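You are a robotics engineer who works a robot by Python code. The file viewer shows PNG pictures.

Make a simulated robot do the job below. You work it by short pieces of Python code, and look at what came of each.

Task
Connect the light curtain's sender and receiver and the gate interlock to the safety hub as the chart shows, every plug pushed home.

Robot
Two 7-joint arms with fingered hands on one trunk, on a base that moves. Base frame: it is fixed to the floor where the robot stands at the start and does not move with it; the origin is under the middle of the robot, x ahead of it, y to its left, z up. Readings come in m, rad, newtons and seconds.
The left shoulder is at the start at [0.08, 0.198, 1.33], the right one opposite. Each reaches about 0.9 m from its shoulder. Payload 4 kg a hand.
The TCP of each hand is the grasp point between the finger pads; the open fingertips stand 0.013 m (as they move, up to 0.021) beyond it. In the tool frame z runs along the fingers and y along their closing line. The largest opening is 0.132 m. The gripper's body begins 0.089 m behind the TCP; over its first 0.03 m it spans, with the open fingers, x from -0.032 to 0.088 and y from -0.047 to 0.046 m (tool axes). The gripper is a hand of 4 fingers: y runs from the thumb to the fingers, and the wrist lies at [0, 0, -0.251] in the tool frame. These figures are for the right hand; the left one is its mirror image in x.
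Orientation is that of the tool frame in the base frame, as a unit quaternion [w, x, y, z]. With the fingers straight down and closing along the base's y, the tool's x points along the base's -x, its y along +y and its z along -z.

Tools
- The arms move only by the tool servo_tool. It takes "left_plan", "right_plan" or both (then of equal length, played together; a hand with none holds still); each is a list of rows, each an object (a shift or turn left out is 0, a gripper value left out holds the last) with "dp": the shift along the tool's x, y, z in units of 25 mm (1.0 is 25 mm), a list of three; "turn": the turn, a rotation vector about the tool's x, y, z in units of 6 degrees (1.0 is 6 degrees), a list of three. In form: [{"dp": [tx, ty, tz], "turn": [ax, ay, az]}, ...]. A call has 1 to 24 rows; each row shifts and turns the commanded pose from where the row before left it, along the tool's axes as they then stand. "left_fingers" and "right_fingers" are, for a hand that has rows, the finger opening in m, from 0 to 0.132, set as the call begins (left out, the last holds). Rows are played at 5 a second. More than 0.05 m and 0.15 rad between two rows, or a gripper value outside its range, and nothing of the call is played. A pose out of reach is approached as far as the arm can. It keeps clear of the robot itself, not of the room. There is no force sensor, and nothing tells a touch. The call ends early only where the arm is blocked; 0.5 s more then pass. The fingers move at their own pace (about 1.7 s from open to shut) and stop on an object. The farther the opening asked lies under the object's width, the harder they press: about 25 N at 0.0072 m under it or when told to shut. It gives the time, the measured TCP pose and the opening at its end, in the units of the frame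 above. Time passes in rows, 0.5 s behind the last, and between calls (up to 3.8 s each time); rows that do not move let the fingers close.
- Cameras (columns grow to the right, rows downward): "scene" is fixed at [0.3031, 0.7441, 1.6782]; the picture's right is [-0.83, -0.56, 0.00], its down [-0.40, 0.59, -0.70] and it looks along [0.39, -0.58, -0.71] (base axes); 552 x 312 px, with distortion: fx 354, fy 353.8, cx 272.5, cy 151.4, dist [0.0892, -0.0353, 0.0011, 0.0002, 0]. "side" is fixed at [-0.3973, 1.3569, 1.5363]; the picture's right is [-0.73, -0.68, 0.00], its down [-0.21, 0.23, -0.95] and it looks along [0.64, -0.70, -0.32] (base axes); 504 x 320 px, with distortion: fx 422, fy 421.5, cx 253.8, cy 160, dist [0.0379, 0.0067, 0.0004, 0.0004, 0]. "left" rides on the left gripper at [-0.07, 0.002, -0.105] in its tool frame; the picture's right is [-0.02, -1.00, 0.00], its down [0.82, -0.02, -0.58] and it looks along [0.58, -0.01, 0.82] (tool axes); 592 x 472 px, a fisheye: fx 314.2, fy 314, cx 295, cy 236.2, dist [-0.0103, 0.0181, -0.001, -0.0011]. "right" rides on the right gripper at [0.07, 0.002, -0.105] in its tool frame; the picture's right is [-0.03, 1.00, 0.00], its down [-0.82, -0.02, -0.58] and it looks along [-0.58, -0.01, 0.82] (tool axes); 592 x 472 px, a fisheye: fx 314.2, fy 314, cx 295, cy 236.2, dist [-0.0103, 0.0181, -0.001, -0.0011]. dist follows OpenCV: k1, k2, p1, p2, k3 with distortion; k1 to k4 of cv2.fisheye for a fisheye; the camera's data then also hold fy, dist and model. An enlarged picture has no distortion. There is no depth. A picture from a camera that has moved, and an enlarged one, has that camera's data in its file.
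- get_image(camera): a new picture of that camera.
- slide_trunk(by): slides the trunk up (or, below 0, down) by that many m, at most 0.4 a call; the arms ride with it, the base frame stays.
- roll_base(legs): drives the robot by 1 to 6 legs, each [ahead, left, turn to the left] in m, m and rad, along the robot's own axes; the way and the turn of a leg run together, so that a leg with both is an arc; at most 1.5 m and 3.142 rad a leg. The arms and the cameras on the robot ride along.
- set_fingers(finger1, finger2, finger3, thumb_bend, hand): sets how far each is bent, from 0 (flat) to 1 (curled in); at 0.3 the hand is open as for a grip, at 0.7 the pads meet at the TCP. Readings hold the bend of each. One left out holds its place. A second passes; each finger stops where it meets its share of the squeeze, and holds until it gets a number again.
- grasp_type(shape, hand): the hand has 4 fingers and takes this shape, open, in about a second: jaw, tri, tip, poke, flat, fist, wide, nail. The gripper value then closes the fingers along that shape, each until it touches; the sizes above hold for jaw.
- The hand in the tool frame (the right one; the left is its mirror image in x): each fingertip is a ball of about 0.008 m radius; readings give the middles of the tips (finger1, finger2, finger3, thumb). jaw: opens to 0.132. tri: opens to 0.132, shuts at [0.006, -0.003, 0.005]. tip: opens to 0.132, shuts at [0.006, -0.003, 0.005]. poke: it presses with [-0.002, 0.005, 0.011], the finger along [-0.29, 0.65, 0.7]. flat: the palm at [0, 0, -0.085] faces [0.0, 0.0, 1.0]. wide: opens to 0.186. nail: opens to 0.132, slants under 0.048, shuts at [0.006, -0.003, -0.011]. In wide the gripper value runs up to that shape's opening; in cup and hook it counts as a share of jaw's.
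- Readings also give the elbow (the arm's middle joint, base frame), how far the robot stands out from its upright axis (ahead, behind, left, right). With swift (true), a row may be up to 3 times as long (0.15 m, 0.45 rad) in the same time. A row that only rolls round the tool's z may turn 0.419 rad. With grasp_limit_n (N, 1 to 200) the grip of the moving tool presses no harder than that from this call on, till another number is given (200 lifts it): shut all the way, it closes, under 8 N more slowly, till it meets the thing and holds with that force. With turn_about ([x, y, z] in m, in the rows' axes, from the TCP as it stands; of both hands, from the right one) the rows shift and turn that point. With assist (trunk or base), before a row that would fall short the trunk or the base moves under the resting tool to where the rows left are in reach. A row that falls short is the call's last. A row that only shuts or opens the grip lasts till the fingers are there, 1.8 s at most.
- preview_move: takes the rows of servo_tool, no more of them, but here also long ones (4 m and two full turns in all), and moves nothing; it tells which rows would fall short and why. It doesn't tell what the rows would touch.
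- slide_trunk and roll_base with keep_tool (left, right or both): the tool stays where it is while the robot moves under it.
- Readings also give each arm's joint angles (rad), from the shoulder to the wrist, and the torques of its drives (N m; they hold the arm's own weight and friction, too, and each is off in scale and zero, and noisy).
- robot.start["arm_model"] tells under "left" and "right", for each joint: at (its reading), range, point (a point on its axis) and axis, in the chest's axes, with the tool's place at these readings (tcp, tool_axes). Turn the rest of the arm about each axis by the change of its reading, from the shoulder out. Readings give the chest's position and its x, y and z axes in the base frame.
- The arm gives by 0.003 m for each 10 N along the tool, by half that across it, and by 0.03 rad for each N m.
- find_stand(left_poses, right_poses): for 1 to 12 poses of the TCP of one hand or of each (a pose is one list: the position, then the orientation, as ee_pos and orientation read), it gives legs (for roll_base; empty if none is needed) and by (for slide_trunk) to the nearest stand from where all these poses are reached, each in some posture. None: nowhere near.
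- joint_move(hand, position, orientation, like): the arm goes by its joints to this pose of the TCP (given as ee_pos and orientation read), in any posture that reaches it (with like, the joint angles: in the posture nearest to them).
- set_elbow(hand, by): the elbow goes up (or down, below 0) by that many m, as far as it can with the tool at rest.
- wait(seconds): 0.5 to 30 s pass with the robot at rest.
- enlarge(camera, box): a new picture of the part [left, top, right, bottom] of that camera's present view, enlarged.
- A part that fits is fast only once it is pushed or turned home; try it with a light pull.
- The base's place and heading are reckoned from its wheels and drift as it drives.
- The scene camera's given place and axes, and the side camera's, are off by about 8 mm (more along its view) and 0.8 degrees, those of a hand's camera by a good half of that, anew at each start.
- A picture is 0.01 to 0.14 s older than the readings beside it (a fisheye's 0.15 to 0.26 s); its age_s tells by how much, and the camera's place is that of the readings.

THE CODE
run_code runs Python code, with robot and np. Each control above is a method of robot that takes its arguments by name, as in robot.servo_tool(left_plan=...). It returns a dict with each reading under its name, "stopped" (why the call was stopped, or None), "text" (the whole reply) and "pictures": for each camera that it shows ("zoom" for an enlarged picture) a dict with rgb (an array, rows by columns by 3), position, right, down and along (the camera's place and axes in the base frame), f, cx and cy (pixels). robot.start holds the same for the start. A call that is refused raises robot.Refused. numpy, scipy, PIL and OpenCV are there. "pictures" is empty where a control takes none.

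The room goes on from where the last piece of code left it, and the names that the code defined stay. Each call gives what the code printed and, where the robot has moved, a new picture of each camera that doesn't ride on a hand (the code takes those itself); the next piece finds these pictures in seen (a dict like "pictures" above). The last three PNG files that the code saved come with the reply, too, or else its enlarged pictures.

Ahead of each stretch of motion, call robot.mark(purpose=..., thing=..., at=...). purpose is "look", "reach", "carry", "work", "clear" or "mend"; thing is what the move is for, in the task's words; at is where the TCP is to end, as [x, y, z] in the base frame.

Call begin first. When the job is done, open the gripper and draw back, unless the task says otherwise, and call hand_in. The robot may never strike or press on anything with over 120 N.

Request:
begin()

```text
The code runs in /workdir/runs/start0.
t: 0.0
left_ee_pos: [0.3805, 0.3682, 0.987]
left_orientation: [0.0, 0.0, 1.0, 0.001]
left_width: 0.1318
left_shape: jaw
left_bend: [0.3, 0.3, 0.3, 0.3]
left_fingertips: [[-0.0184, 0.0742, 0.0048], [0.0177, 0.0741, 0.0049], [0.0177, -0.0742, 0.0047], [-0.0182, -0.0734, 0.0054]]
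left_joint angles: [0.524, -0.684, 1.663, 1.051, 1.189, -2.744, 2.236]
left_joint torques: [0.37, 9.31, 10.94, 6.72, 0.0, 0.03, -0.12]
left_elbow: [0.1254, 0.2233, 1.1376]
right_ee_pos: [0.6334, -0.475, 0.9859]
right_orientation: [0.0, 0.0, 1.0, 0.001]
right_width: 0.1315
right_shape: jaw
right_bend: [0.3, 0.3, 0.3, 0.3]
right_fingertips: [[0.0178, 0.0736, 0.0055], [-0.0186, 0.0746, 0.0056], [-0.0177, -0.074, 0.0061], [0.0184, -0.0741, 0.0049]]
right_joint angles: [0.466, 1.121, -0.129, 0.84, 2.293, 2.313, 0.255]
right_joint torques: [-0.83, 20.73, 12.61, 5.58, 0.05, -0.04, 0.18]
right_elbow: [0.3569, -0.3398, 1.196]
trunk travel left (down, up): [-0.74, 0.1]
robot x, y, heading: [-0.0002, -0.0019, 0.004]
stands out: [0.687, 0.275, 0.452, 0.558]
chest position: [0.0018, -0.0008, 1.3294]
chest axes: [[1.0, 0.0, -0.0025], [0.0, 1.0, 0.0006], [0.0025, -0.0006, 1.0]]
at 0 s; pictures: scene, side
```

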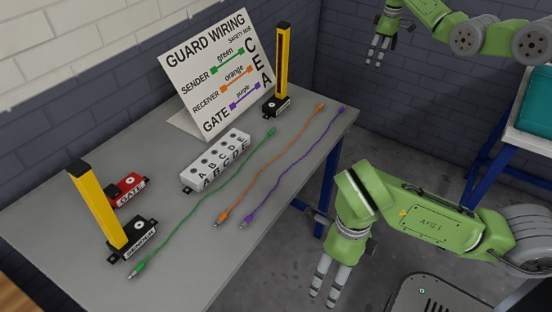

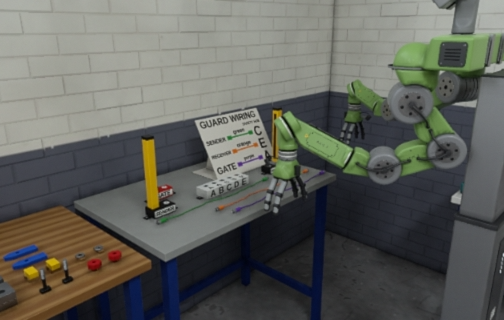

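```python
import numpy as np, cv2
from PIL import Image
print(robot.start.keys())
for k,v in robot.start.items():
    if k not in ('pictures','text'): print(k, v)
for k,p in robot.start['pictures'].items():
    print(k,{a:b for a,b in p.items() if a!='rgb'})
r=robot.enlarge(camera='scene',box=[150,0,300,150])
r=robot.enlarge(camera='scene',box=[160,110,280,200])
r=robot.enlarge(camera='scene',box=[60,150,200,290])
```

```text
dict_keys(['stopped', 'text', 't', 'left_ee_pos', 'left_orientation', 'left_width', 'left_shape', 'left_bend', 'left_fingertips', 'left_joint angles', 'left_joint torques', 'left_elbow', 'right_ee_pos', 'right_orientation', 'right_width', 'right_shape', 'right_bend', 'right_fingertips', 'right_joint angles', 'right_joint torques', 'right_elbow', 'trunk travel left (down, up)', 'robot x, y, heading', 'stands out', 'chest position', 'chest axes', 'pictures', 'arm_model'])
stopped None
t 0.0
left_ee_pos [0.3805, 0.3682, 0.987]
left_orientation [0.0, 0.0, 1.0, 0.001]
left_width 0.1318
left_shape jaw
left_bend [0.3, 0.3, 0.3, 0.3]
left_fingertips [[-0.0184, 0.0742, 0.0048], [0.0177, 0.0741, 0.0049], [0.0177, -0.0742, 0.0047], [-0.0182, -0.0734, 0.0054]]
left_joint angles [0.524, -0.684, 1.663, 1.051, 1.189, -2.744, 2.236]
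left_joint torques [0.37, 9.31, 10.94, 6.72, 0.0, 0.03, -0.12]
left_elbow [0.1254, 0.2233, 1.1376]
right_ee_pos [0.6334, -0.475, 0.9859]
right_orientation [0.0, 0.0, 1.0, 0.001]
right_width 0.1315
right_shape jaw
right_bend [0.3, 0.3, 0.3, 0.3]
right_fingertips [[0.0178, 0.0736, 0.0055], [-0.0186, 0.0746, 0.0056], [-0.0177, -0.074, 0.0061], [0.0184, -0.0741, 0.0049]]
right_joint angles [0.466, 1.121, -0.129, 0.84, 2.293, 2.313, 0.255]
right_joint torques [-0.83, 20.73, 12.61, 5.58, 0.05, -0.04, 0.18]
right_elbow [0.3569, -0.3398, 1.196]
trunk travel left (down, up) [-0.74, 0.1]
robot x, y, heading [-0.0002, -0.0019, 0.004]
stands out [0.687, 0.275, 0.452, 0.558]
chest position [0.0018, -0.0008, 1.3294]
chest axes [[1.0, 0.0, -0.0025], [0.0, 1.0, 0.0006], [0.0025, -0.0006, 1.0]]
arm_model {'left': {'at': [0.52308, -0.68452, 1.66312, 1.05139, 1.18839, -2.74453, 2.23577], 'range': [[-1.8675, 1.8675], [-1.15192, 2.16421], [-0.45379, 1.65806], [0.03491, 2.56563], [-2.86234, 2.86234], [-2.86234, 2.86234], [-3.00197, 3.00197]], 'point': [[0.0764, 0.1984, 0.1003], [0.0767, 0.1983, 0.0002], [-0.015, 0.1452, -0.1301], [0.1233, 0.2248, -0.1936], [0.2129, 0.2765, -0.1824], [0.3738, 0.3695, -0.0901], [0.3741, 0.3695, -0.1601]], 'axis': [[-0.0025, 0.0006, 1.0], [0.4996, -0.8663, 0.0018], [0.4996, -0.8663, 0.0018], [0.4996, -0.8663, 0.0018], [-0.7754, -0.4481, -0.445], [-0.5367, -0.6815, 0.4975], [-0.0045, -0.0004, 1.0]], 'slides': [False, False, False, False, False, False, False], 'tcp': [0.3749, 0.3696, -0.3415], 'tool_axes': [[-1.0, 0.0004, -0.0045], [0.0004, 1.0, 0.0004], [0.0045, 0.0004, -1.0]]}, 'right': {'at': [0.46653, 1.11998, -0.12881, 0.84038, 2.29319, 2.31239, 0.25552], 'range': [[-1.8675, 1.8675], [-1.15192, 2.16421], [-0.45379, 1.65806], [0.03491, 2.56563], [-2.86234, 2.86234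], [-2.86234, 2.86234], [-3.00197, 3.00197]], 'point': [[0.0764, -0.1967, 0.1005], [0.0767, -0.1967, 0.0005], [0.2119, -0.2648, -0.0723], [0.3551, -0.3369, -0.1338], [0.4477, -0.3835, -0.1432], [0.6266, -0.4737, -0.0892], [0.6269, -0.4737, -0.1592]], 'axis': [[0.0025, -0.0006, -1.0], [-0.4499, -0.8931, -0.0006], [-0.4499, -0.8931, -0.0006], [-0.4499, -0.8931, -0.0006], [0.8623, -0.4345, 0.2602], [0.84, 0.2183, -0.4968], [0.0042, -0.0006, -1.0]], 'slides': [False, False, False, False, False, False, False], 'tcp': [0.6277, -0.4738, -0.3405], 'tool_axes': [[-1.0, 0.0002, -0.0042], [0.0002, 1.0, -0.0006], [0.0042, -0.0006, -1.0]]}}
scene {'position': array([0.3031, 0.7441, 1.6782]), 'right': array([-0.8268, -0.5625,  0.    ]), 'down': array([-0.4017,  0.5904, -0.7   ]), 'along': array([ 0.3937, -0.5788, -0.7141]), 'f': 354.0, 'cx': 272.5, 'cy': 151.4, 'fy': 353.8, 'dist': array([ 0.0892, -0.0353,  0.0011,  0.0002,  0.    ]), 'model': 'radial', 'age_s': 0.117}
right {'position': array([ 0.5637, -0.4737,  1.0904]), 'right': array([0.0258, 0.9997, 0.001 ]), 'down': array([ 0.8164, -0.0216,  0.5771]), 'along': array([ 0.5769, -0.0141, -0.8167]), 'f': 314.2, 'cx': 295.0, 'cy': 236.2, 'fy': 314.0, 'dist': array([-0.0103,  0.0181, -0.001 , -0.0011]), 'model': 'fisheye', 'age_s': 0.201}
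left {'position': array([0.4497, 0.3689, 1.0929]), 'right': array([ 0.0253, -0.9997, -0.0015]), 'down': array([-0.8168, -0.0215,  0.5766]), 'along': array([-0.5764, -0.0135, -0.817 ]), 'f': 314.2, 'cx': 295.0, 'cy': 236.2, 'fy': 314.0, 'dist': array([-0.0103,  0.0181, -0.001 , -0.0011]), 'model': 'fisheye', 'age_s': 0.198}
side {'position': array([-0.3973,  1.3569,  1.5363]), 'right': array([-0.735 , -0.6781,  0.    ]), 'down': array([-0.2144,  0.2324, -0.9487]), 'along': array([ 0.6433, -0.6972, -0.3162]), 'f': 422.0, 'cx': 253.8, 'cy': 160.0, 'fy': 421.5, 'dist': array([0.0379, 0.0067, 0.0004, 0.0004, 0.    ]), 'model': 'radial', 'age_s': 0.124}
at 0 s; pictures: 002_zoom.png, 003_zoom.png, 004_zoom.png
```

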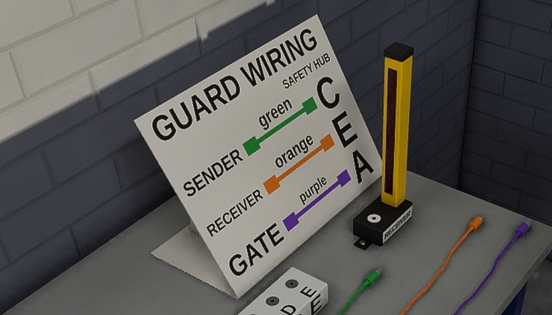

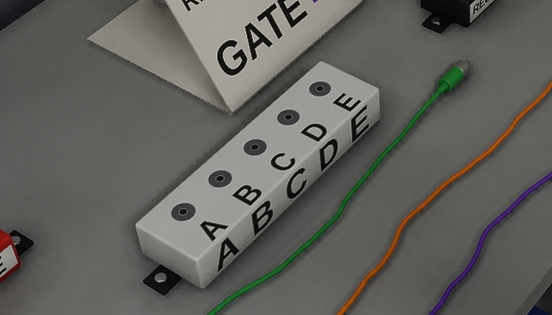

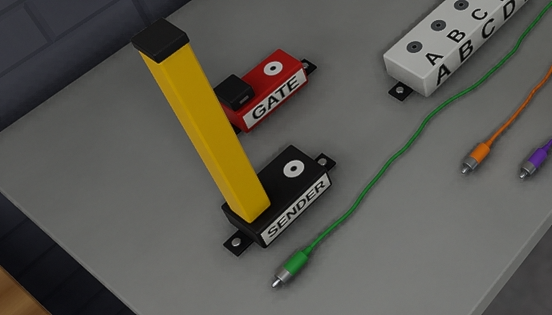

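```python
Z={}
Z['s1']=robot.enlarge(camera='scene',box=[115,245,175,290])['pictures']['zoom']
Z['s2']=robot.enlarge(camera='scene',box=[200,195,270,240])['pictures']['zoom']
Z['s3']=robot.enlarge(camera='scene',box=[260,90,355,145])['pictures']['zoom']
print({a:b for a,b in Z['s1'].items() if a!='rgb'})
```

```text
{'position': array([0.3031, 0.7441, 1.6782]), 'right': array([-0.8268, -0.5625,  0.    ]), 'down': array([-0.4017,  0.5904, -0.7   ]), 'along': array([ 0.3937, -0.5788, -0.7141]), 'f': 2508.2, 'cx': 1161.7, 'cy': -649.3, 'age_s': 0.117}
at 0 s; pictures: 005_zoom.png, 006_zoom.png, 007_zoom.png
```

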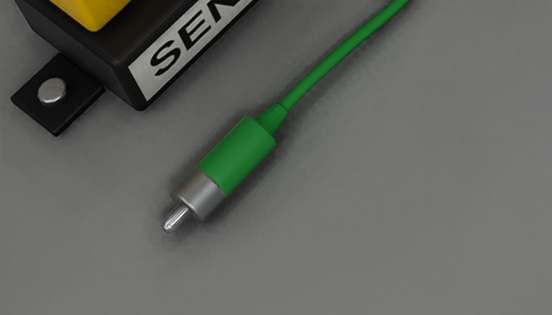

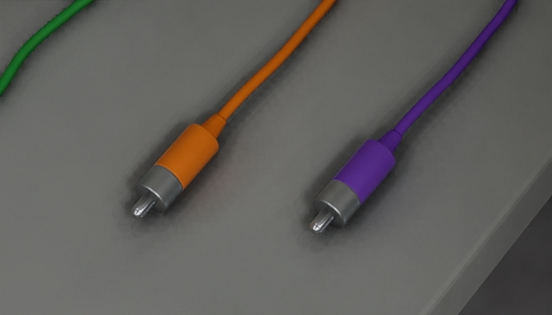

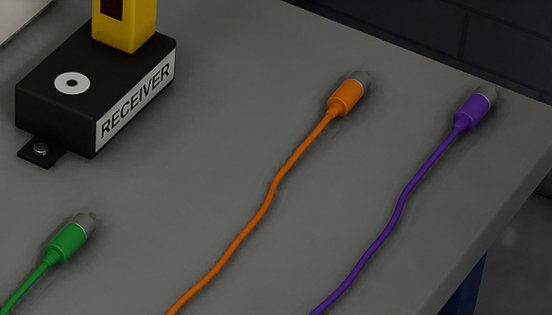

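```python
for c in ('left','right'):
    r=robot.get_image(camera=c)
    Image.fromarray(r['pictures'][c]['rgb']).resize((1184,944),Image.LANCZOS).save(f'{c}0.png')
r=robot.enlarge(camera='side',box=[120,100,340,240])
Image.fromarray(r['pictures']['zoom']['rgb']).resize((1008,640),Image.LANCZOS).save('side0.png')
```

```text
at 0 s; pictures: left0.png, right0.png, side0.png
```

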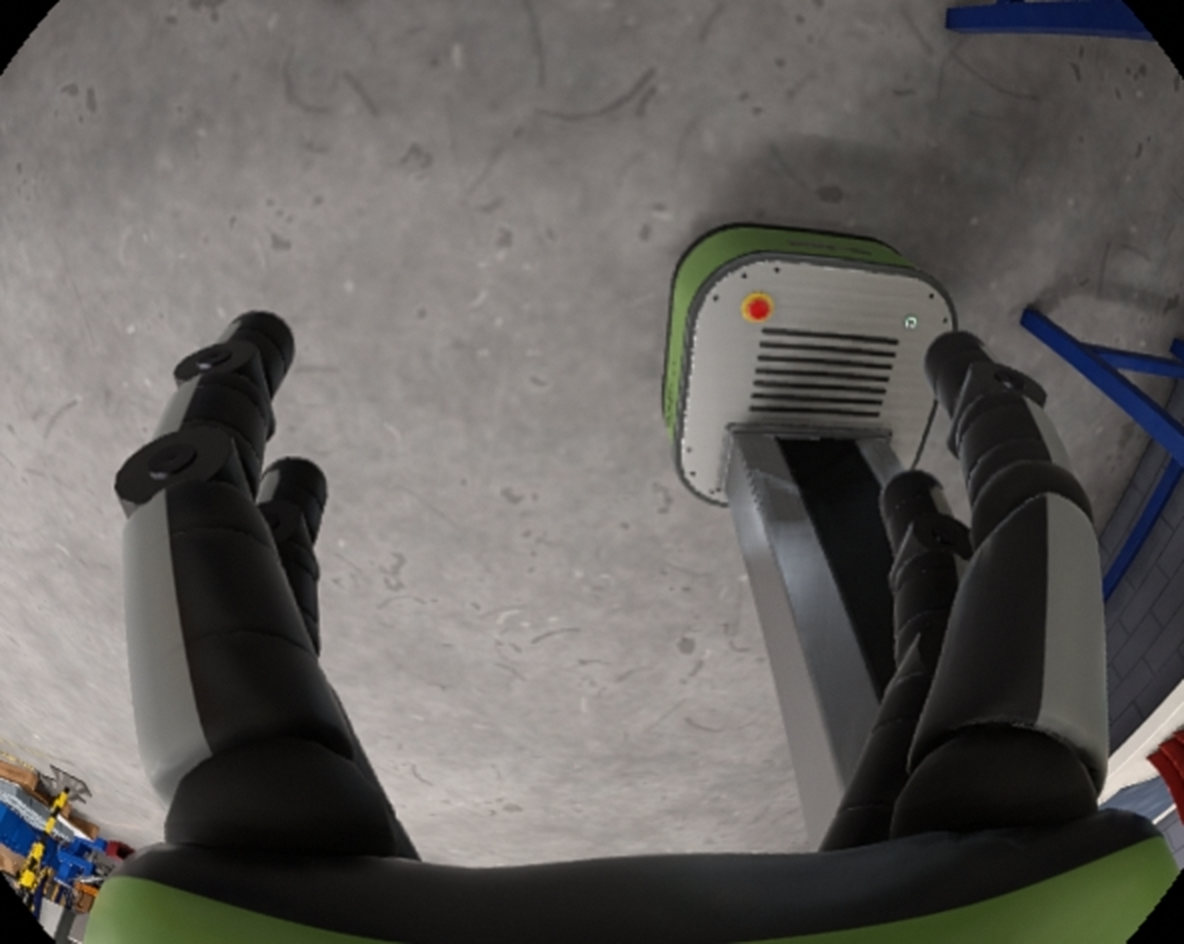

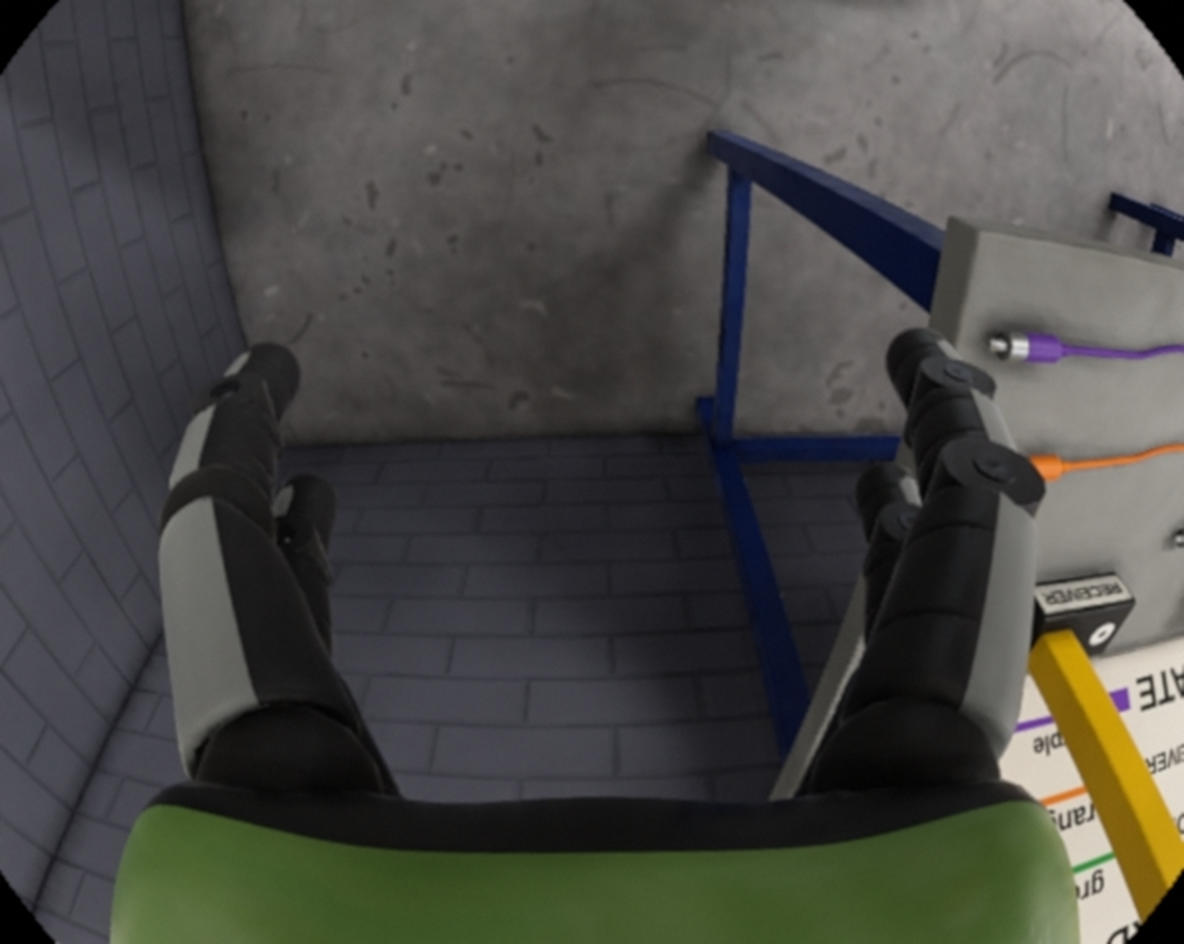

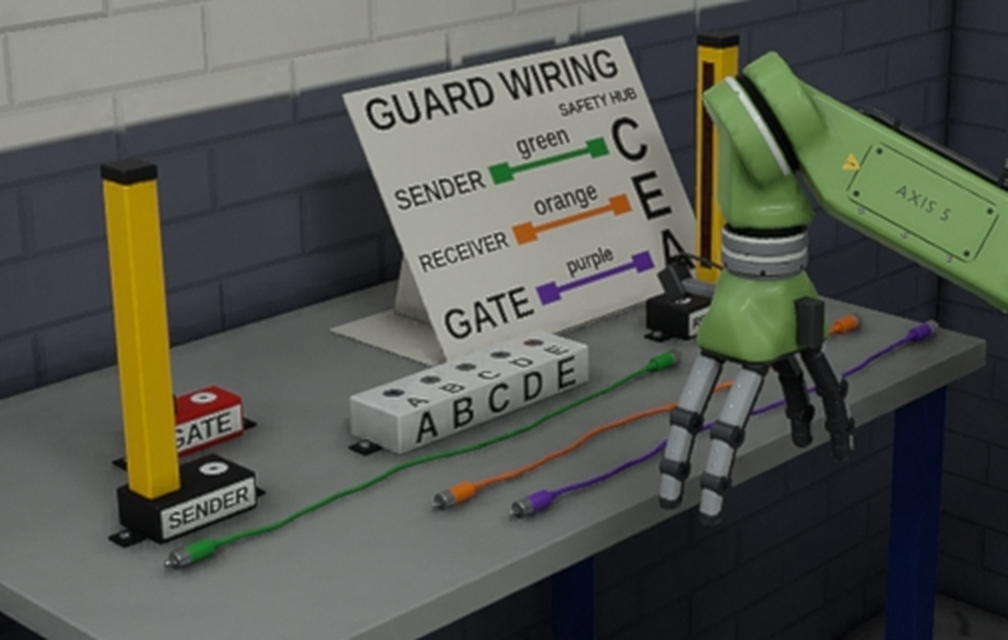

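```python
from scipy.spatial.transform import Rotation as Rot
from scipy.optimize import least_squares
def axes(p):
    R=np.array([p['right'],p['down'],p['along']],float)
    U,S,Vt=np.linalg.svd(R); return U@Vt
def ray(p,u,v):
    f=p['f']; fy=p.get('fy',f)
    K=np.array([[f,0,p['cx']],[0,fy,p['cy']],[0,0,1.]])
    pt=np.array([[[u,v]]],float)
    m=p.get('model')
    if m=='fisheye': x=cv2.fisheye.undistortPoints(pt,K,np.array(p['dist'],float))[0,0]
    elif m=='radial': x=cv2.undistortPoints(pt,K,np.array(p['dist'],float))[0,0]
    else: x=np.array([(u-p['cx'])/f,(v-p['cy'])/fy])
    d=axes(p).T@np.array([x[0],x[1],1.]); return np.array(p['position'],float),d/np.linalg.norm(d)
def proj(p,X):
    X=np.atleast_2d(np.array(X,float))
    c=(X-p['position'])@axes(p).T
    f=p['f']; fy=p.get('fy',f)
    K=np.array([[f,0,p['cx']],[0,fy,p['cy']],[0,0,1.]])
    m=p.get('model')
    if m=='fisheye':
        r=np.hypot(c[:,0],c[:,1]); th=np.arctan2(r,c[:,2]); k=p['dist']
        td=th*(1+k[0]*th**2+k[1]*th**4+k[2]*th**6+k[3]*th**8)
        o=np.stack([f*td*c[:,0]/np.maximum(r,1e-12)+p['cx'],fy*td*c[:,1]/np.maximum(r,1e-12)+p['cy']],1)
    elif m=='radial': o=cv2.projectPoints(c,np.zeros(3),np.zeros(3),K,np.array(p['dist'],float))[0][:,0]
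    else: o=np.stack([f*c[:,0]/c[:,2]+p['cx'],fy*c[:,1]/c[:,2]+p['cy']],1)
    return o.squeeze()
def tri(*obs):
    A=np.zeros((3,3));b=np.zeros(3);rs=[]
    for p,u,v in obs:
        o,d=ray(p,u,v);M=np.eye(3)-np.outer(d,d);A+=M;b+=M@o;rs.append((o,M))
    X=np.linalg.solve(A,b); return X,[round(float(np.linalg.norm(M@(X-o))),4) for o,M in rs]
def onz(p,u,v,z):
    o,d=ray(p,u,v); return o+d*(z-o[2])/d[2]
def zoom(cam,box):
    return robot.enlarge(camera=cam,box=[float(x) for x in box])['pictures']['zoom']
def save(p,name,s=2,marks=None):
    im=cv2.resize(np.ascontiguousarray(p['rgb']),None,fx=s,fy=s,interpolation=cv2.INTER_CUBIC)
    if marks is not None:
        for u,v in np.atleast_2d(marks):
            cv2.drawMarker(im,(int(round((u+.5)*s-.5)),int(round((v+.5)*s-.5))),(255,0,0),cv2.MARKER_CROSS,9,1)
    Image.fromarray(im).save(name)
np.set_printoptions(precision=4,suppress=True)
Z['hub_sc']=zoom('scene',[170,120,262,195])
Z['hub_si']=zoom('side',[185,165,269,218])
Z['snd_si']=zoom('side',[130,178,214,231])
for k in ('hub_sc','hub_si','snd_si'): save(Z[k],k+'.png')
```

```text
at 0 s; pictures: hub_sc.png, hub_si.png, snd_si.png
```

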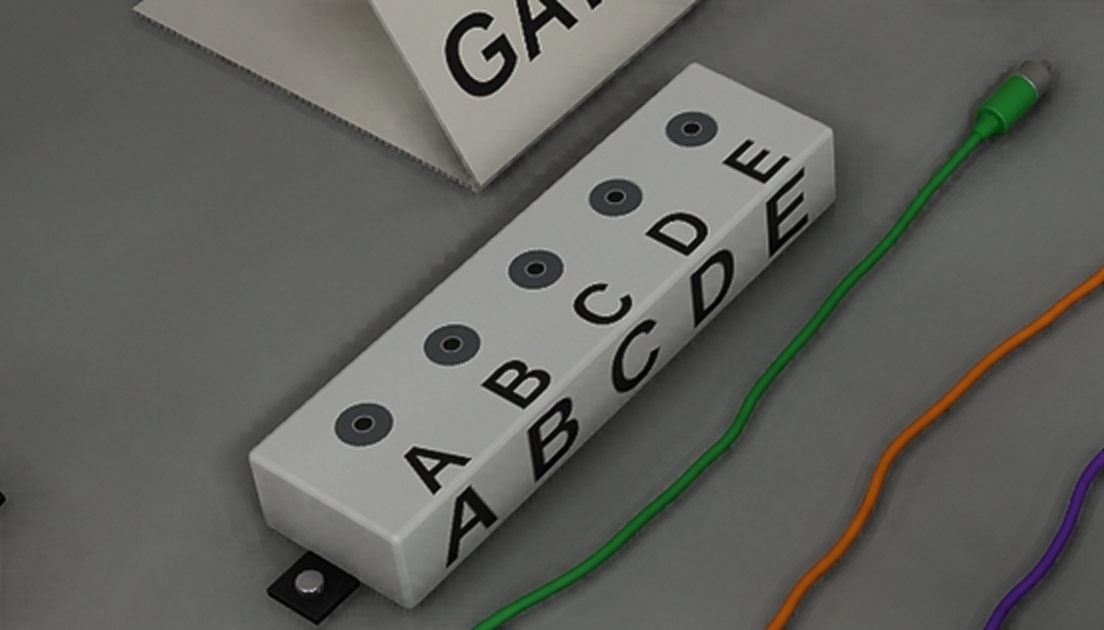

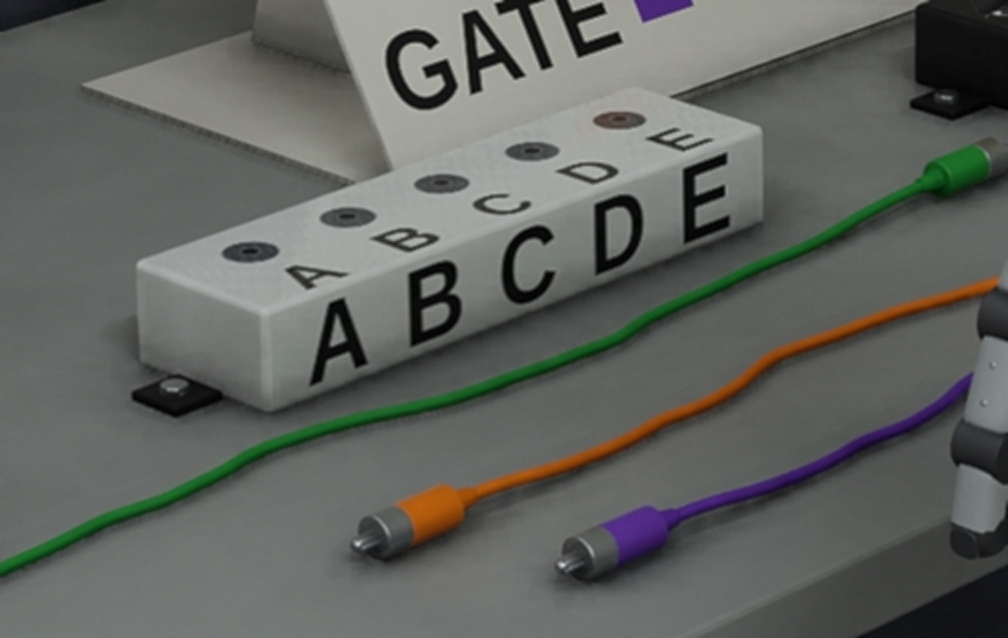

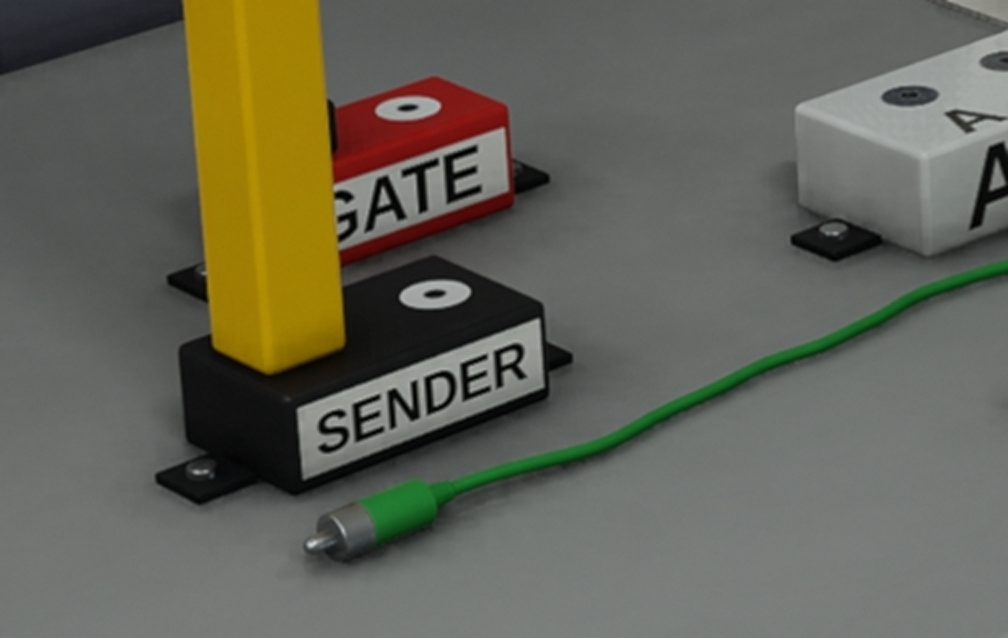

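```python
Z['snd_sc']=zoom('scene',[85,165,177,260])
Z['rcv_sc']=zoom('scene',[258,88,350,141])
Z['rcv_r']=zoom('right',[470,130,592,350])
for k in ('snd_sc','rcv_sc','rcv_r'): save(Z[k],k+'.png')
```

```text
at 0 s; pictures: snd_sc.png, rcv_sc.png, rcv_r.png
```

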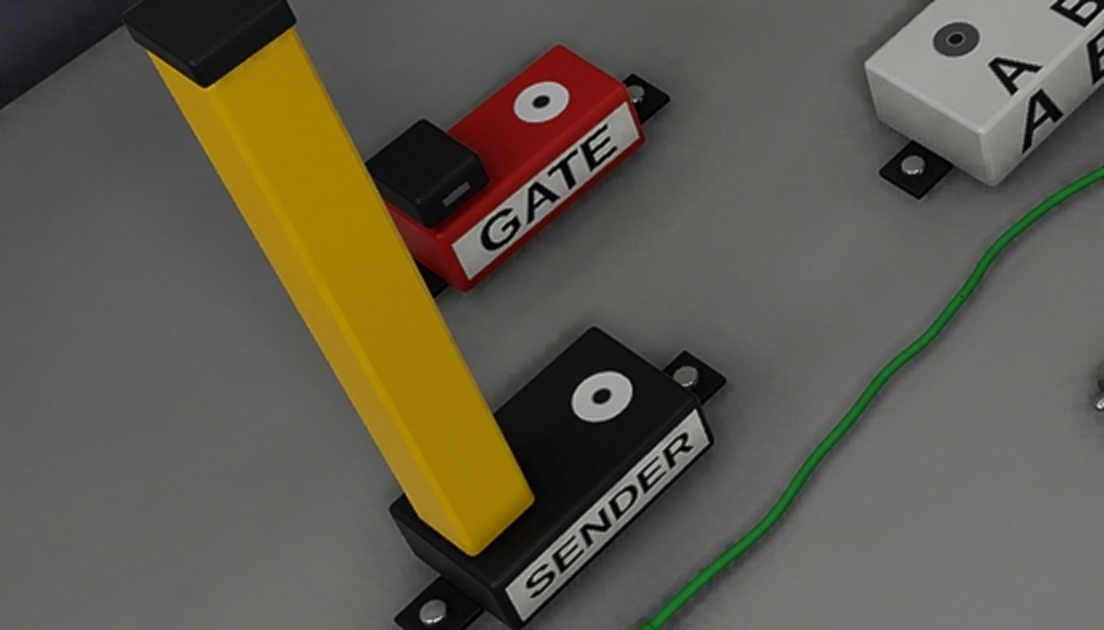

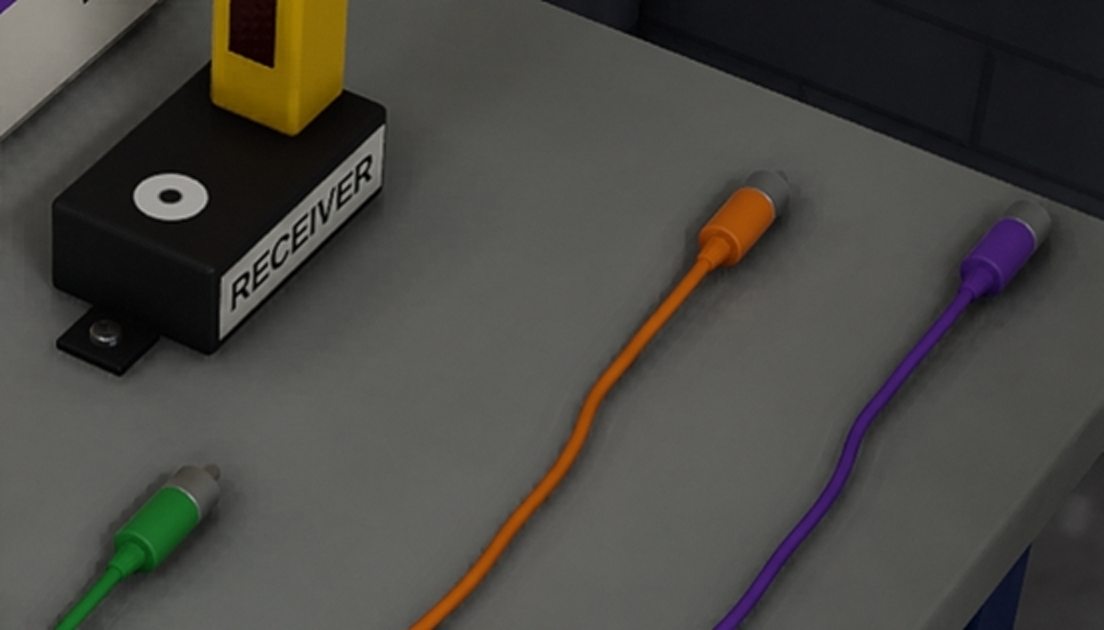

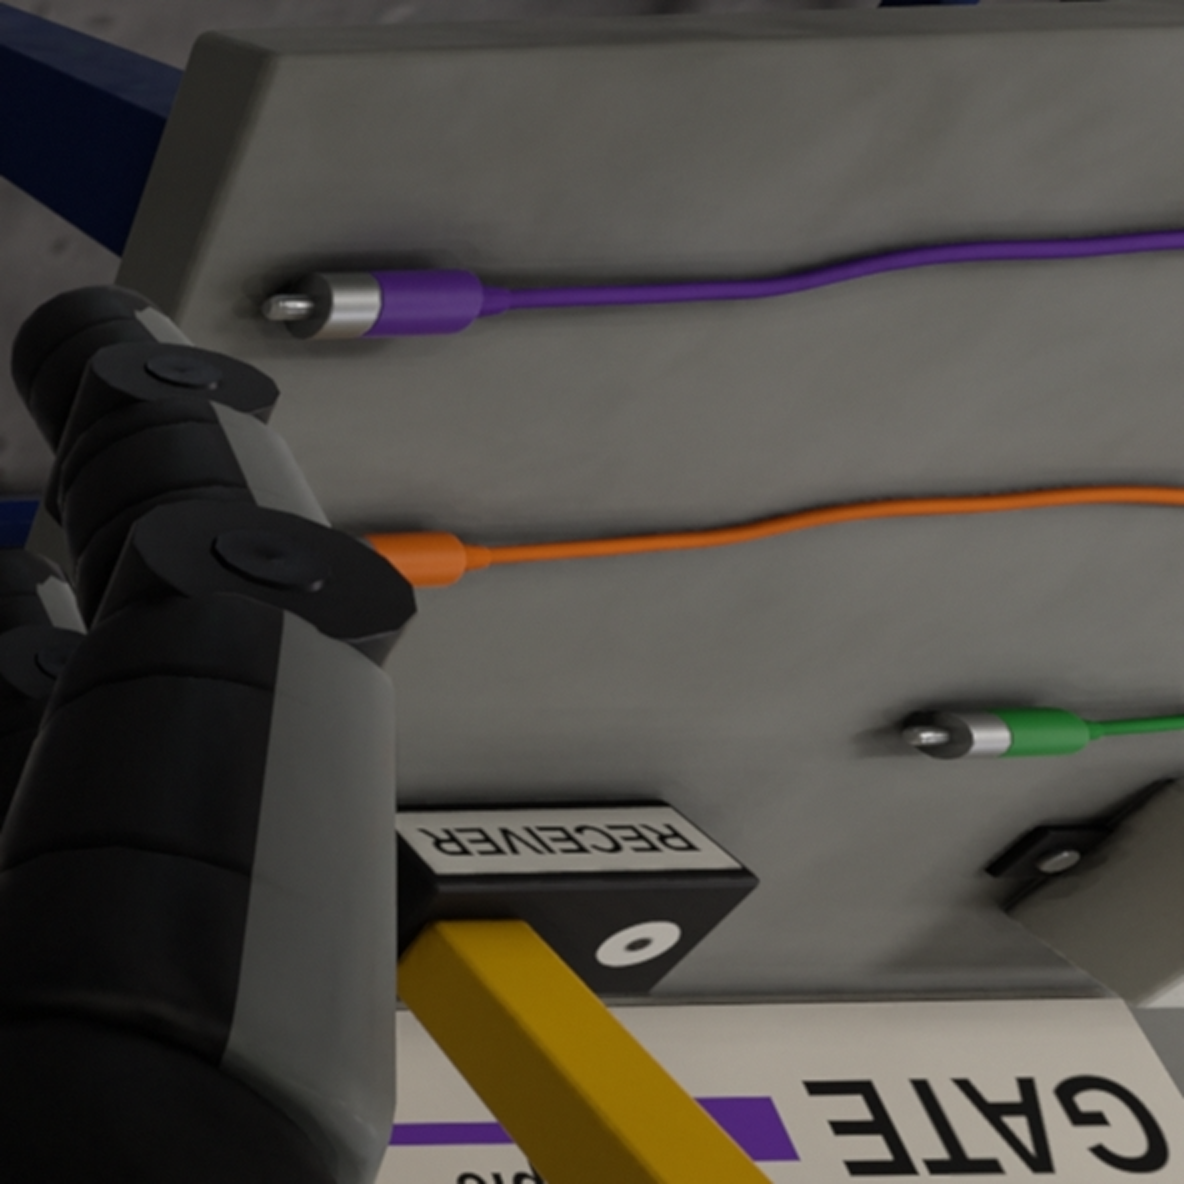

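```python
def o(k,u,v,s=2): return (Z[k],(u+.5)/s-.5,(v+.5)/s-.5)
F={}
F['A']=[o('hub_sc',364,424),o('hub_si',250,251)]
F['B']=[o('hub_sc',452,344),o('hub_si',347,216)]
F['C']=[o('hub_sc',536,269),o('hub_si',441,183)]
F['D']=[o('hub_sc',615,197),o('hub_si',532,151)]
F['E']=[o('hub_sc',691,128),o('hub_si',619,120)]
F['hubbolt']=[o('hub_sc',309,581),o('hub_si',173,385)]
F['hub_fl_bot']=[o('hub_sc',408,607),o('hub_si',268,410)]
F['hub_fl_top']=[o('hub_sc',398,539),o('hub_si',266,313)]
F['hub_bl_top']=[o('hub_sc',250,457),o('hub_si',138,266)]
F['hub_fr_top']=[o('hub_sc',833,130),o('hub_si',761,128)]
F['SND']=[o('snd_sc',602,396),o('snd_si',435,293)]
F['GATE']=[o('snd_sc',541,102),o('snd_si',408,107)]
F['RCV']=[o('rcv_sc',170,196),o('rcv_r',638,944)]
F['rcvbolt']=[o('rcv_sc',104,331),o('hub_si',946,97)]
F['gL_tip']=[o('s1',166,228,1),o('snd_si',307,547)]
F['gL_boot']=[o('s1',283,108,1),o('snd_si',452,489)]
F['oL_tip']=[o('s2',135,214,1),o('hub_si',353,546)]
F['oL_boot']=[o('s2',222,117,1),o('hub_si',474,493)]
F['pL_tip']=[o('s2',315,229,1),o('hub_si',558,568)]
F['pL_boot']=[o('s2',398,132,1),o('hub_si',677,516)]
F['gR_tip']=[o('rcv_sc',216,467),o('rcv_r',903,737)]
F['gR_boot']=[o('rcv_sc',115,571),o('rcv_r',1101,730),o('hub_si',921,184)]
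F['oR_boot']=[o('rcv_sc',704,264),o('rcv_r',489,556)]
F['pR_boot']=[o('rcv_sc',968,291),o('rcv_r',510,298)]
P0={}
for k,v in F.items():
    P0[k],e=tri(*v); print(k,P0[k],e)
```

```text
A [0.8941 0.2782 0.865 ] [0.0135, 0.0135]
B [0.8966 0.2291 0.8629] [0.013, 0.013]
C [0.8986 0.1801 0.8607] [0.0126, 0.0126]
D [0.9012 0.1306 0.8584] [0.0123, 0.0123]
E [0.9038 0.0807 0.8561] [0.0116, 0.0116]
hubbolt [0.8816 0.3268 0.8329] [0.0141, 0.0141]
hub_fl_bot [0.847  0.3134 0.829 ] [0.014, 0.014]
hub_fl_top [0.848  0.3109 0.8642] [0.0133, 0.0133]
hub_bl_top [0.9169 0.3119 0.8637] [0.0146, 0.0146]
hub_fr_top [0.8569 0.0493 0.8556] [0.0105, 0.0105]
SND [0.8741 0.4986 0.8698] [0.0156, 0.0156]
GATE [1.0115 0.4109 0.8708] [0.0168, 0.0168]
RCV [ 0.8778 -0.0985  0.8762] [0.0037, 0.0037]
rcvbolt [ 0.8996 -0.107   0.8147] [0.0101, 0.0101]
gL_tip [0.7953 0.6042 0.8462] [0.0154, 0.0154]
gL_boot [0.7975 0.5502 0.8444] [0.0154, 0.0154]
oL_tip [0.7285 0.3789 0.8374] [0.0123, 0.0123]
oL_boot [0.7302 0.3236 0.8364] [0.0122, 0.0122]
pL_tip [0.6674 0.3449 0.8367] [0.011, 0.011]
pL_boot [0.6686 0.2892 0.835 ] [0.0109, 0.0109]
gR_tip [ 0.8147 -0.0305  0.8479] [0.0034, 0.0034]
gR_boot [0.8059 0.0177 0.8465] [0.0121, 0.0042, 0.0143]
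oR_boot [ 0.7421 -0.1949  0.8481] [0.0033, 0.0033]
pR_boot [ 0.6678 -0.2292  0.8487] [0.0034, 0.0034]
at 0 s; pictures: none, as the robot has not moved
```

```python
Z['lh_sc']=zoom('scene',[290,215,382,312])
Z['lh_si']=zoom('side',[245,110,329,222])
Z['rh_sc']=zoom('scene',[340,5,432,75])
for k in ('lh_sc','lh_si','rh_sc'): save(Z[k],k+'.png')
```

```text
at 0 s; pictures: lh_sc.png, lh_si.png, rh_sc.png
```

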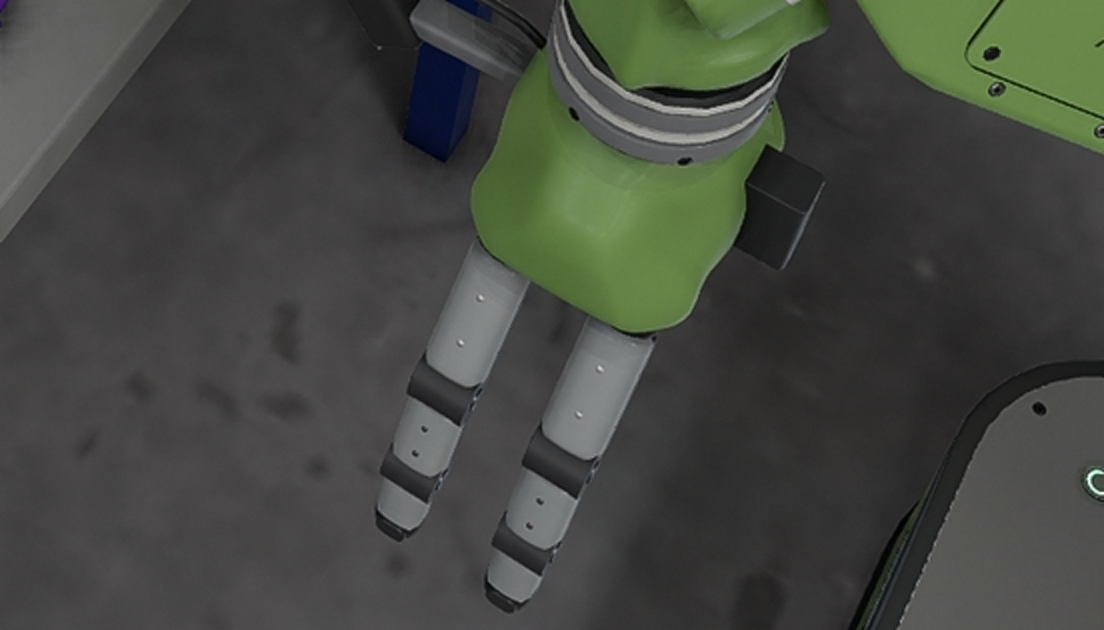

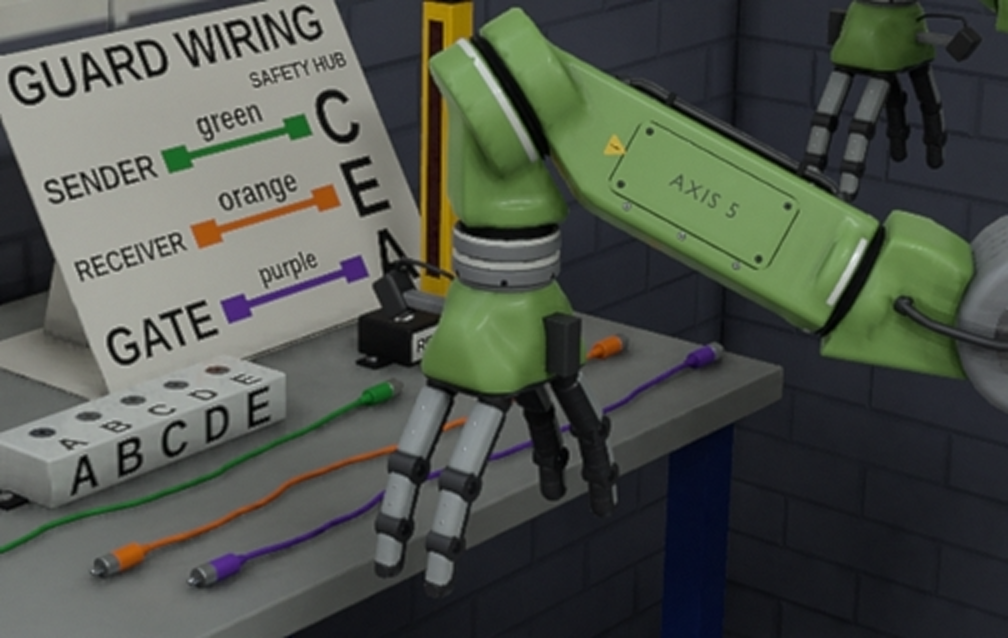

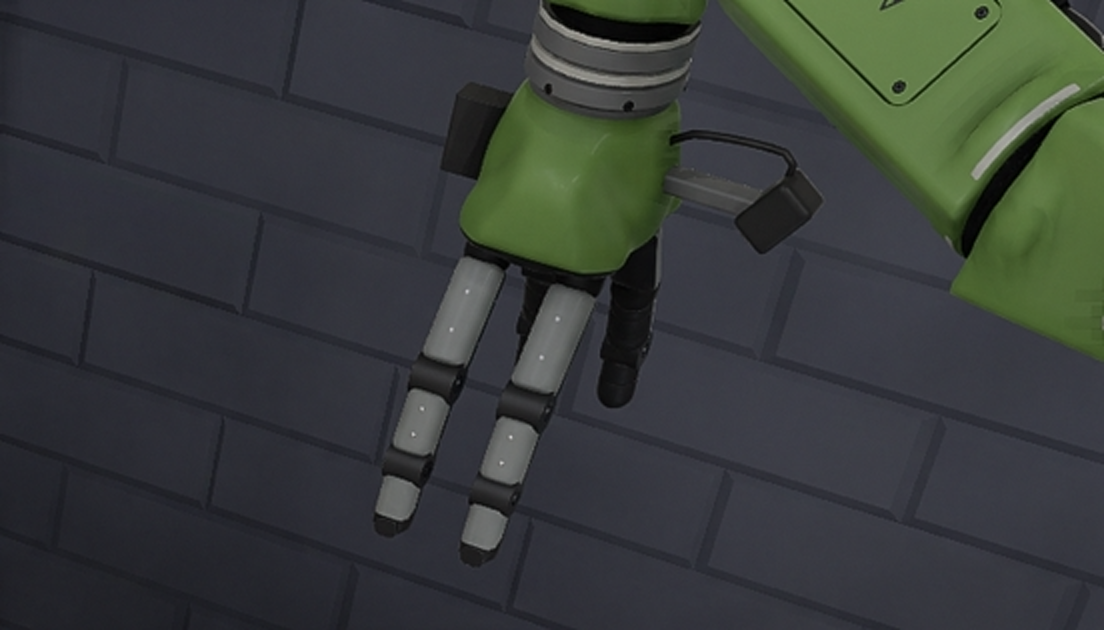

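```python
def Rq(q): return Rot.from_quat([q[1],q[2],q[3],q[0]]).as_matrix()
def qR(R):
    q=Rot.from_matrix(R).as_quat(); q=np.array([q[3],q[0],q[1],q[2]]); return q
S=robot.start
def tipsW(r,h): return np.array(r[h+'_ee_pos'])+np.array(r[h+'_fingertips'])@Rq(r[h+'_orientation']).T
TL,TR=tipsW(S,'left'),tipsW(S,'right')
known=[('scene',o('lh_sc',400,517),TL[0]),('scene',o('lh_sc',510,588),TL[1]),
('side',o('lh_si',388,564),TL[0]),('side',o('lh_si',438,584),TL[1]),('side',o('lh_si',601,503),TL[2]),('side',o('lh_si',553,487),TL[3]),
('scene',o('rh_sc',476,549),TR[0]),('scene',o('rh_sc',393,518),TR[1]),('scene',o('rh_sc',615,390),TR[3]),
('side',o('lh_si',848,190),TR[0]),('side',o('lh_si',899,154),TR[2]),('side',o('lh_si',935,159),TR[3])]
for c,ob,X in known: print(c,(proj(ob[0],X)-np.array(ob[1:])),round(ob[0]['f']))
def camof(p):
    for c in ('scene','side','right','left'):
        if np.linalg.norm(np.array(p['position'])-S['pictures'][c]['position'])<0.01: return c
def adj(p,x):
    q=dict(p); R=Rot.from_rotvec(x[3:6]).as_matrix(); A=axes(p)@R.T
    q['position']=np.array(p['position'])+x[:3]; q['right'],q['down'],q['along']=A; return q
names=list(F); cams=['scene','side','right']
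def res(x):
    C={c:x[6*i:6*i+6] for i,c in enumerate(cams)}; X=dict(zip(names,x[18:].reshape(-1,3))); r=[]
    for c in cams:
        s=0.6 if c=='right' else 1
        r+=list(C[c][:3]/(0.006*s))+list(C[c][3:]/(0.009*s))
    for c,ob,Xk in known:
        r+=list((proj(adj(ob[0],C[c]),Xk)-ob[1:])/ob[0]['f']/0.0012)
    for k in names:
        for ob in F[k]:
            c=camof(ob[0]); r+=list((proj(adj(ob[0],C[c]),X[k])-ob[1:])/ob[0]['f']/(0.0005 if c!='right' else 0.002))
    for k in 'BCDE': r.append((X[k][2]-X['A'][2])/0.0003)
    r.append((X['SND'][2]-X['RCV'][2])/0.0005)
    pl=[k for k in names if 'tip' in k or 'boot' in k]
    zm=np.mean([X[k][2] for k in pl])
    for k in pl: r.append((X[k][2]-zm)/0.001)
    return np.array(r)
x0=np.concatenate([np.zeros(18)]+[P0[k] for k in names])
sol=least_squares(res,x0)
print(sol.cost,sol.x[:18].reshape(3,6))
P1=dict(zip(names,sol.x[18:].reshape(-1,3)))
CC={c:sol.x[6*i:6*i+6] for i,c in enumerate(cams)}
for k in names: print(k,P1[k])
```

```text
scene [ 17.93   -19.4945] 1173
scene [ 16.4058 -21.4513] 1173
side [ -4.4678 -10.2502] 1201
side [ -4.3601 -10.7505] 1201
side [-4.076  -9.8283] 1201
side [-4.9369 -9.1657] 1201
scene [ 15.082  -11.3577] 1608
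scene [13.4474 -8.9776] 1608
scene [13.7367 -9.8781] 1608
side [-4.1283 -9.9213] 1201
side [ -3.9935 -11.2219] 1201
side [ -4.0301 -10.8965] 1201
14.130224547595263 [[ 0.0057 -0.0116 -0.01   -0.0112  0.0098 -0.0023]
 [-0.0055  0.0042  0.0015 -0.0053 -0.0085  0.0038]
 [-0.0007 -0.0029  0.0029  0.002  -0.0043  0.0012]]
A [0.8756 0.2854 0.8888]
B [0.8762 0.2392 0.8888]
C [0.8762 0.1934 0.8888]
D [0.8767 0.1474 0.8888]
E [0.8772 0.1012 0.8888]
hubbolt [0.8657 0.3306 0.8551]
hub_fl_bot [0.8321 0.3175 0.8514]
hub_fl_top [0.8321 0.316  0.8868]
hub_bl_top [0.8987 0.3177 0.8867]
hub_fr_top [0.8325 0.0701 0.8879]
SND [0.8647 0.4952 0.884 ]
GATE [0.9947 0.4122 0.8897]
RCV [ 0.868  -0.1087  0.8839]
rcvbolt [ 0.87   -0.0763  0.8526]
gL_tip [0.7907 0.5968 0.8567]
gL_boot [0.7915 0.5445 0.8568]
oL_tip [0.719  0.3788 0.8566]
oL_boot [0.7197 0.3257 0.8569]
pL_tip [0.659  0.3454 0.8565]
pL_boot [0.6591 0.2922 0.8565]
gR_tip [ 0.8062 -0.0417  0.8558]
gR_boot [0.8037 0.0133 0.8571]
oR_boot [ 0.7346 -0.2042  0.8569]
pR_boot [ 0.6619 -0.2382  0.8576]
at 0 s; pictures: none, as the robot has not moved
```

```python
def A_(p,c=None): return adj(p,CC[c or camof(p)])
def oz(ob,z): return onz(A_(ob[0]),ob[1],ob[2],z)
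zt=0.848
print('snd post base',[oz(o('snd_sc',*uv),0.884) for uv in [(412,510),(474,557),(535,501)]])
print('snd box',[oz(o('snd_sc',*uv),0.884) for uv in [(390,506),(594,327),(700,402),(497,589)]])
print('rcv post base',[oz(o('rcv_sc',*uv),0.884) for uv in [(211,103),(294,135),(344,94)]])
print('rcv box',[oz(o('rcv_sc',*uv),0.884) for uv in [(53,203),(216,271),(386,106)]])
print('gate box',[oz(o('snd_sc',*uv),0.889) for uv in [(558,44),(626,87),(440,237)]])
print('gate head',[oz(o('snd_sc',*uv),0.911) for uv in [(425,119),(480,160),(421,207)]])
print('chart foot',[oz(o('hub_sc',*uv),zt) for uv in [(480,188),(135,10)]])
sc=A_(S['pictures']['scene'],'scene'); si=A_(S['pictures']['side'],'side')
print('table',[onz(sc,*uv,zt) for uv in [(360,108),(205,305),(0,214)]],[onz(si,*uv,zt) for uv in [(336,175),(164,254),(75,202)]])
print('post top snd',tri((sc,78,167),(si,147,137)))
print('post top rcv',tri((sc,284,23),(si,276,109)))
print('chart top L',tri((sc,157,58),(si,194,121)),'R',tri((sc,243,7),(si,256,108)))
print('oR tip',oz(o('rcv_sc',786,172),0.857),'pR tip',oz(o('rcv_r',264,309),0.857))
# plug dims
p=A_(Z['s1'])
for nm,uv in dict(tip=(164,230),ring_end_l=(174,198),ring_end_r=(205,222),col_l=(196,168),col_r=(227,196),back_l=(246,116),back_r=(276,144),boot=(283,108)).items(): print(nm,onz(p,*uv,0.857))
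AM=S['arm_model']
def fk(h,q,full=False):
    m=AM[h]; R=np.eye(3); t=np.zeros(3); pts=[];axs=[]
    for i in range(7):
        a=np.array(m['axis'][i]);a=a/np.linalg.norm(a); pnt=np.array(m['point'][i])
        pts.append(R@pnt+t); axs.append(R@a)
        Ri=Rot.from_rotvec(a*(q[i]-m['at'][i])).as_matrix()
        t=R@(pnt-Ri@pnt)+t; R=R@Ri
    T=np.array(m['tool_axes']).T
    if full: return R@np.array(m['tcp'])+t,R@T,np.array(pts),np.array(axs)
    return R@np.array(m['tcp'])+t,R@T
print(fk('left',S['left_joint angles']),Rq(S['left_orientation']))
```

```text
snd post base [array([0.884 , 0.5684, 0.884 ]), array([0.8498, 0.5682, 0.884 ]), array([0.8498, 0.5403, 0.884 ])]
snd box [array([0.892 , 0.5719, 0.884 ]), array([0.8919, 0.4754, 0.884 ]), array([0.8319, 0.4758, 0.884 ]), array([0.8327, 0.5719, 0.884 ])]
rcv post base [array([ 0.8841, -0.1545,  0.884 ]), array([ 0.8542, -0.1557,  0.884 ]), array([ 0.8529, -0.1821,  0.884 ])]
rcv box [array([ 0.8952, -0.0857,  0.884 ]), array([ 0.8371, -0.087 ,  0.884 ]), array([ 0.839 , -0.1844,  0.884 ])]
gate box [array([1.0153, 0.3858, 0.889 ]), array([0.9724, 0.3858, 0.889 ]), array([0.9727, 0.4826, 0.889 ])]
gate head [array([1.0076, 0.454 , 0.911 ]), array([0.9721, 0.4554, 0.911 ]), array([0.9721, 0.4843, 0.911 ])]
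chart foot [array([0.9536, 0.1434, 0.848 ]), array([1.1442, 0.1448, 0.848 ])]
table [array([ 0.6143, -0.3174,  0.848 ]), array([0.6058, 0.5431, 0.848 ]), array([1.215 , 0.6607, 0.848 ])] [array([ 0.6054, -0.2975,  0.848 ]), array([0.6067, 0.6929, 0.848 ]), array([1.212 , 0.6929, 0.848 ])]
post top snd (array([0.8663, 0.5539, 1.155 ]), [0.0008, 0.0008])
post top rcv (array([ 0.8788, -0.1788,  1.1516]), [0.0052, 0.0052])
chart top L (array([1.1024, 0.1483, 1.1109]), [0.001, 0.001]) R (array([ 1.113 , -0.2817,  1.1087]), [0.0021, 0.0021])
oR tip [ 0.7359 -0.2595  0.857 ] pR tip [ 0.6634 -0.2924  0.857 ]
tip [0.7904 0.5977 0.857 ]
ring_end_l [0.7966 0.5882 0.857 ]
ring_end_r [0.7814 0.5881 0.857 ]
col_l [0.799  0.5767 0.857 ]
col_r [0.7824 0.5776 0.857 ]
back_l [0.7997 0.5539 0.857 ]
back_r [0.7833 0.5552 0.857 ]
boot [0.7915 0.5446 0.857 ]
(array([ 0.375 ,  0.3697, -0.3415]), array([[-1.    , -0.0007,  0.0051],
       [-0.0007,  1.    , -0.0004],
       [-0.0051, -0.0004, -1.    ]])) [[-1.     0.     0.   ]
 [ 0.     1.     0.002]
 [ 0.     0.002 -1.   ]]
at 0 s; pictures: none, as the robot has not moved
```

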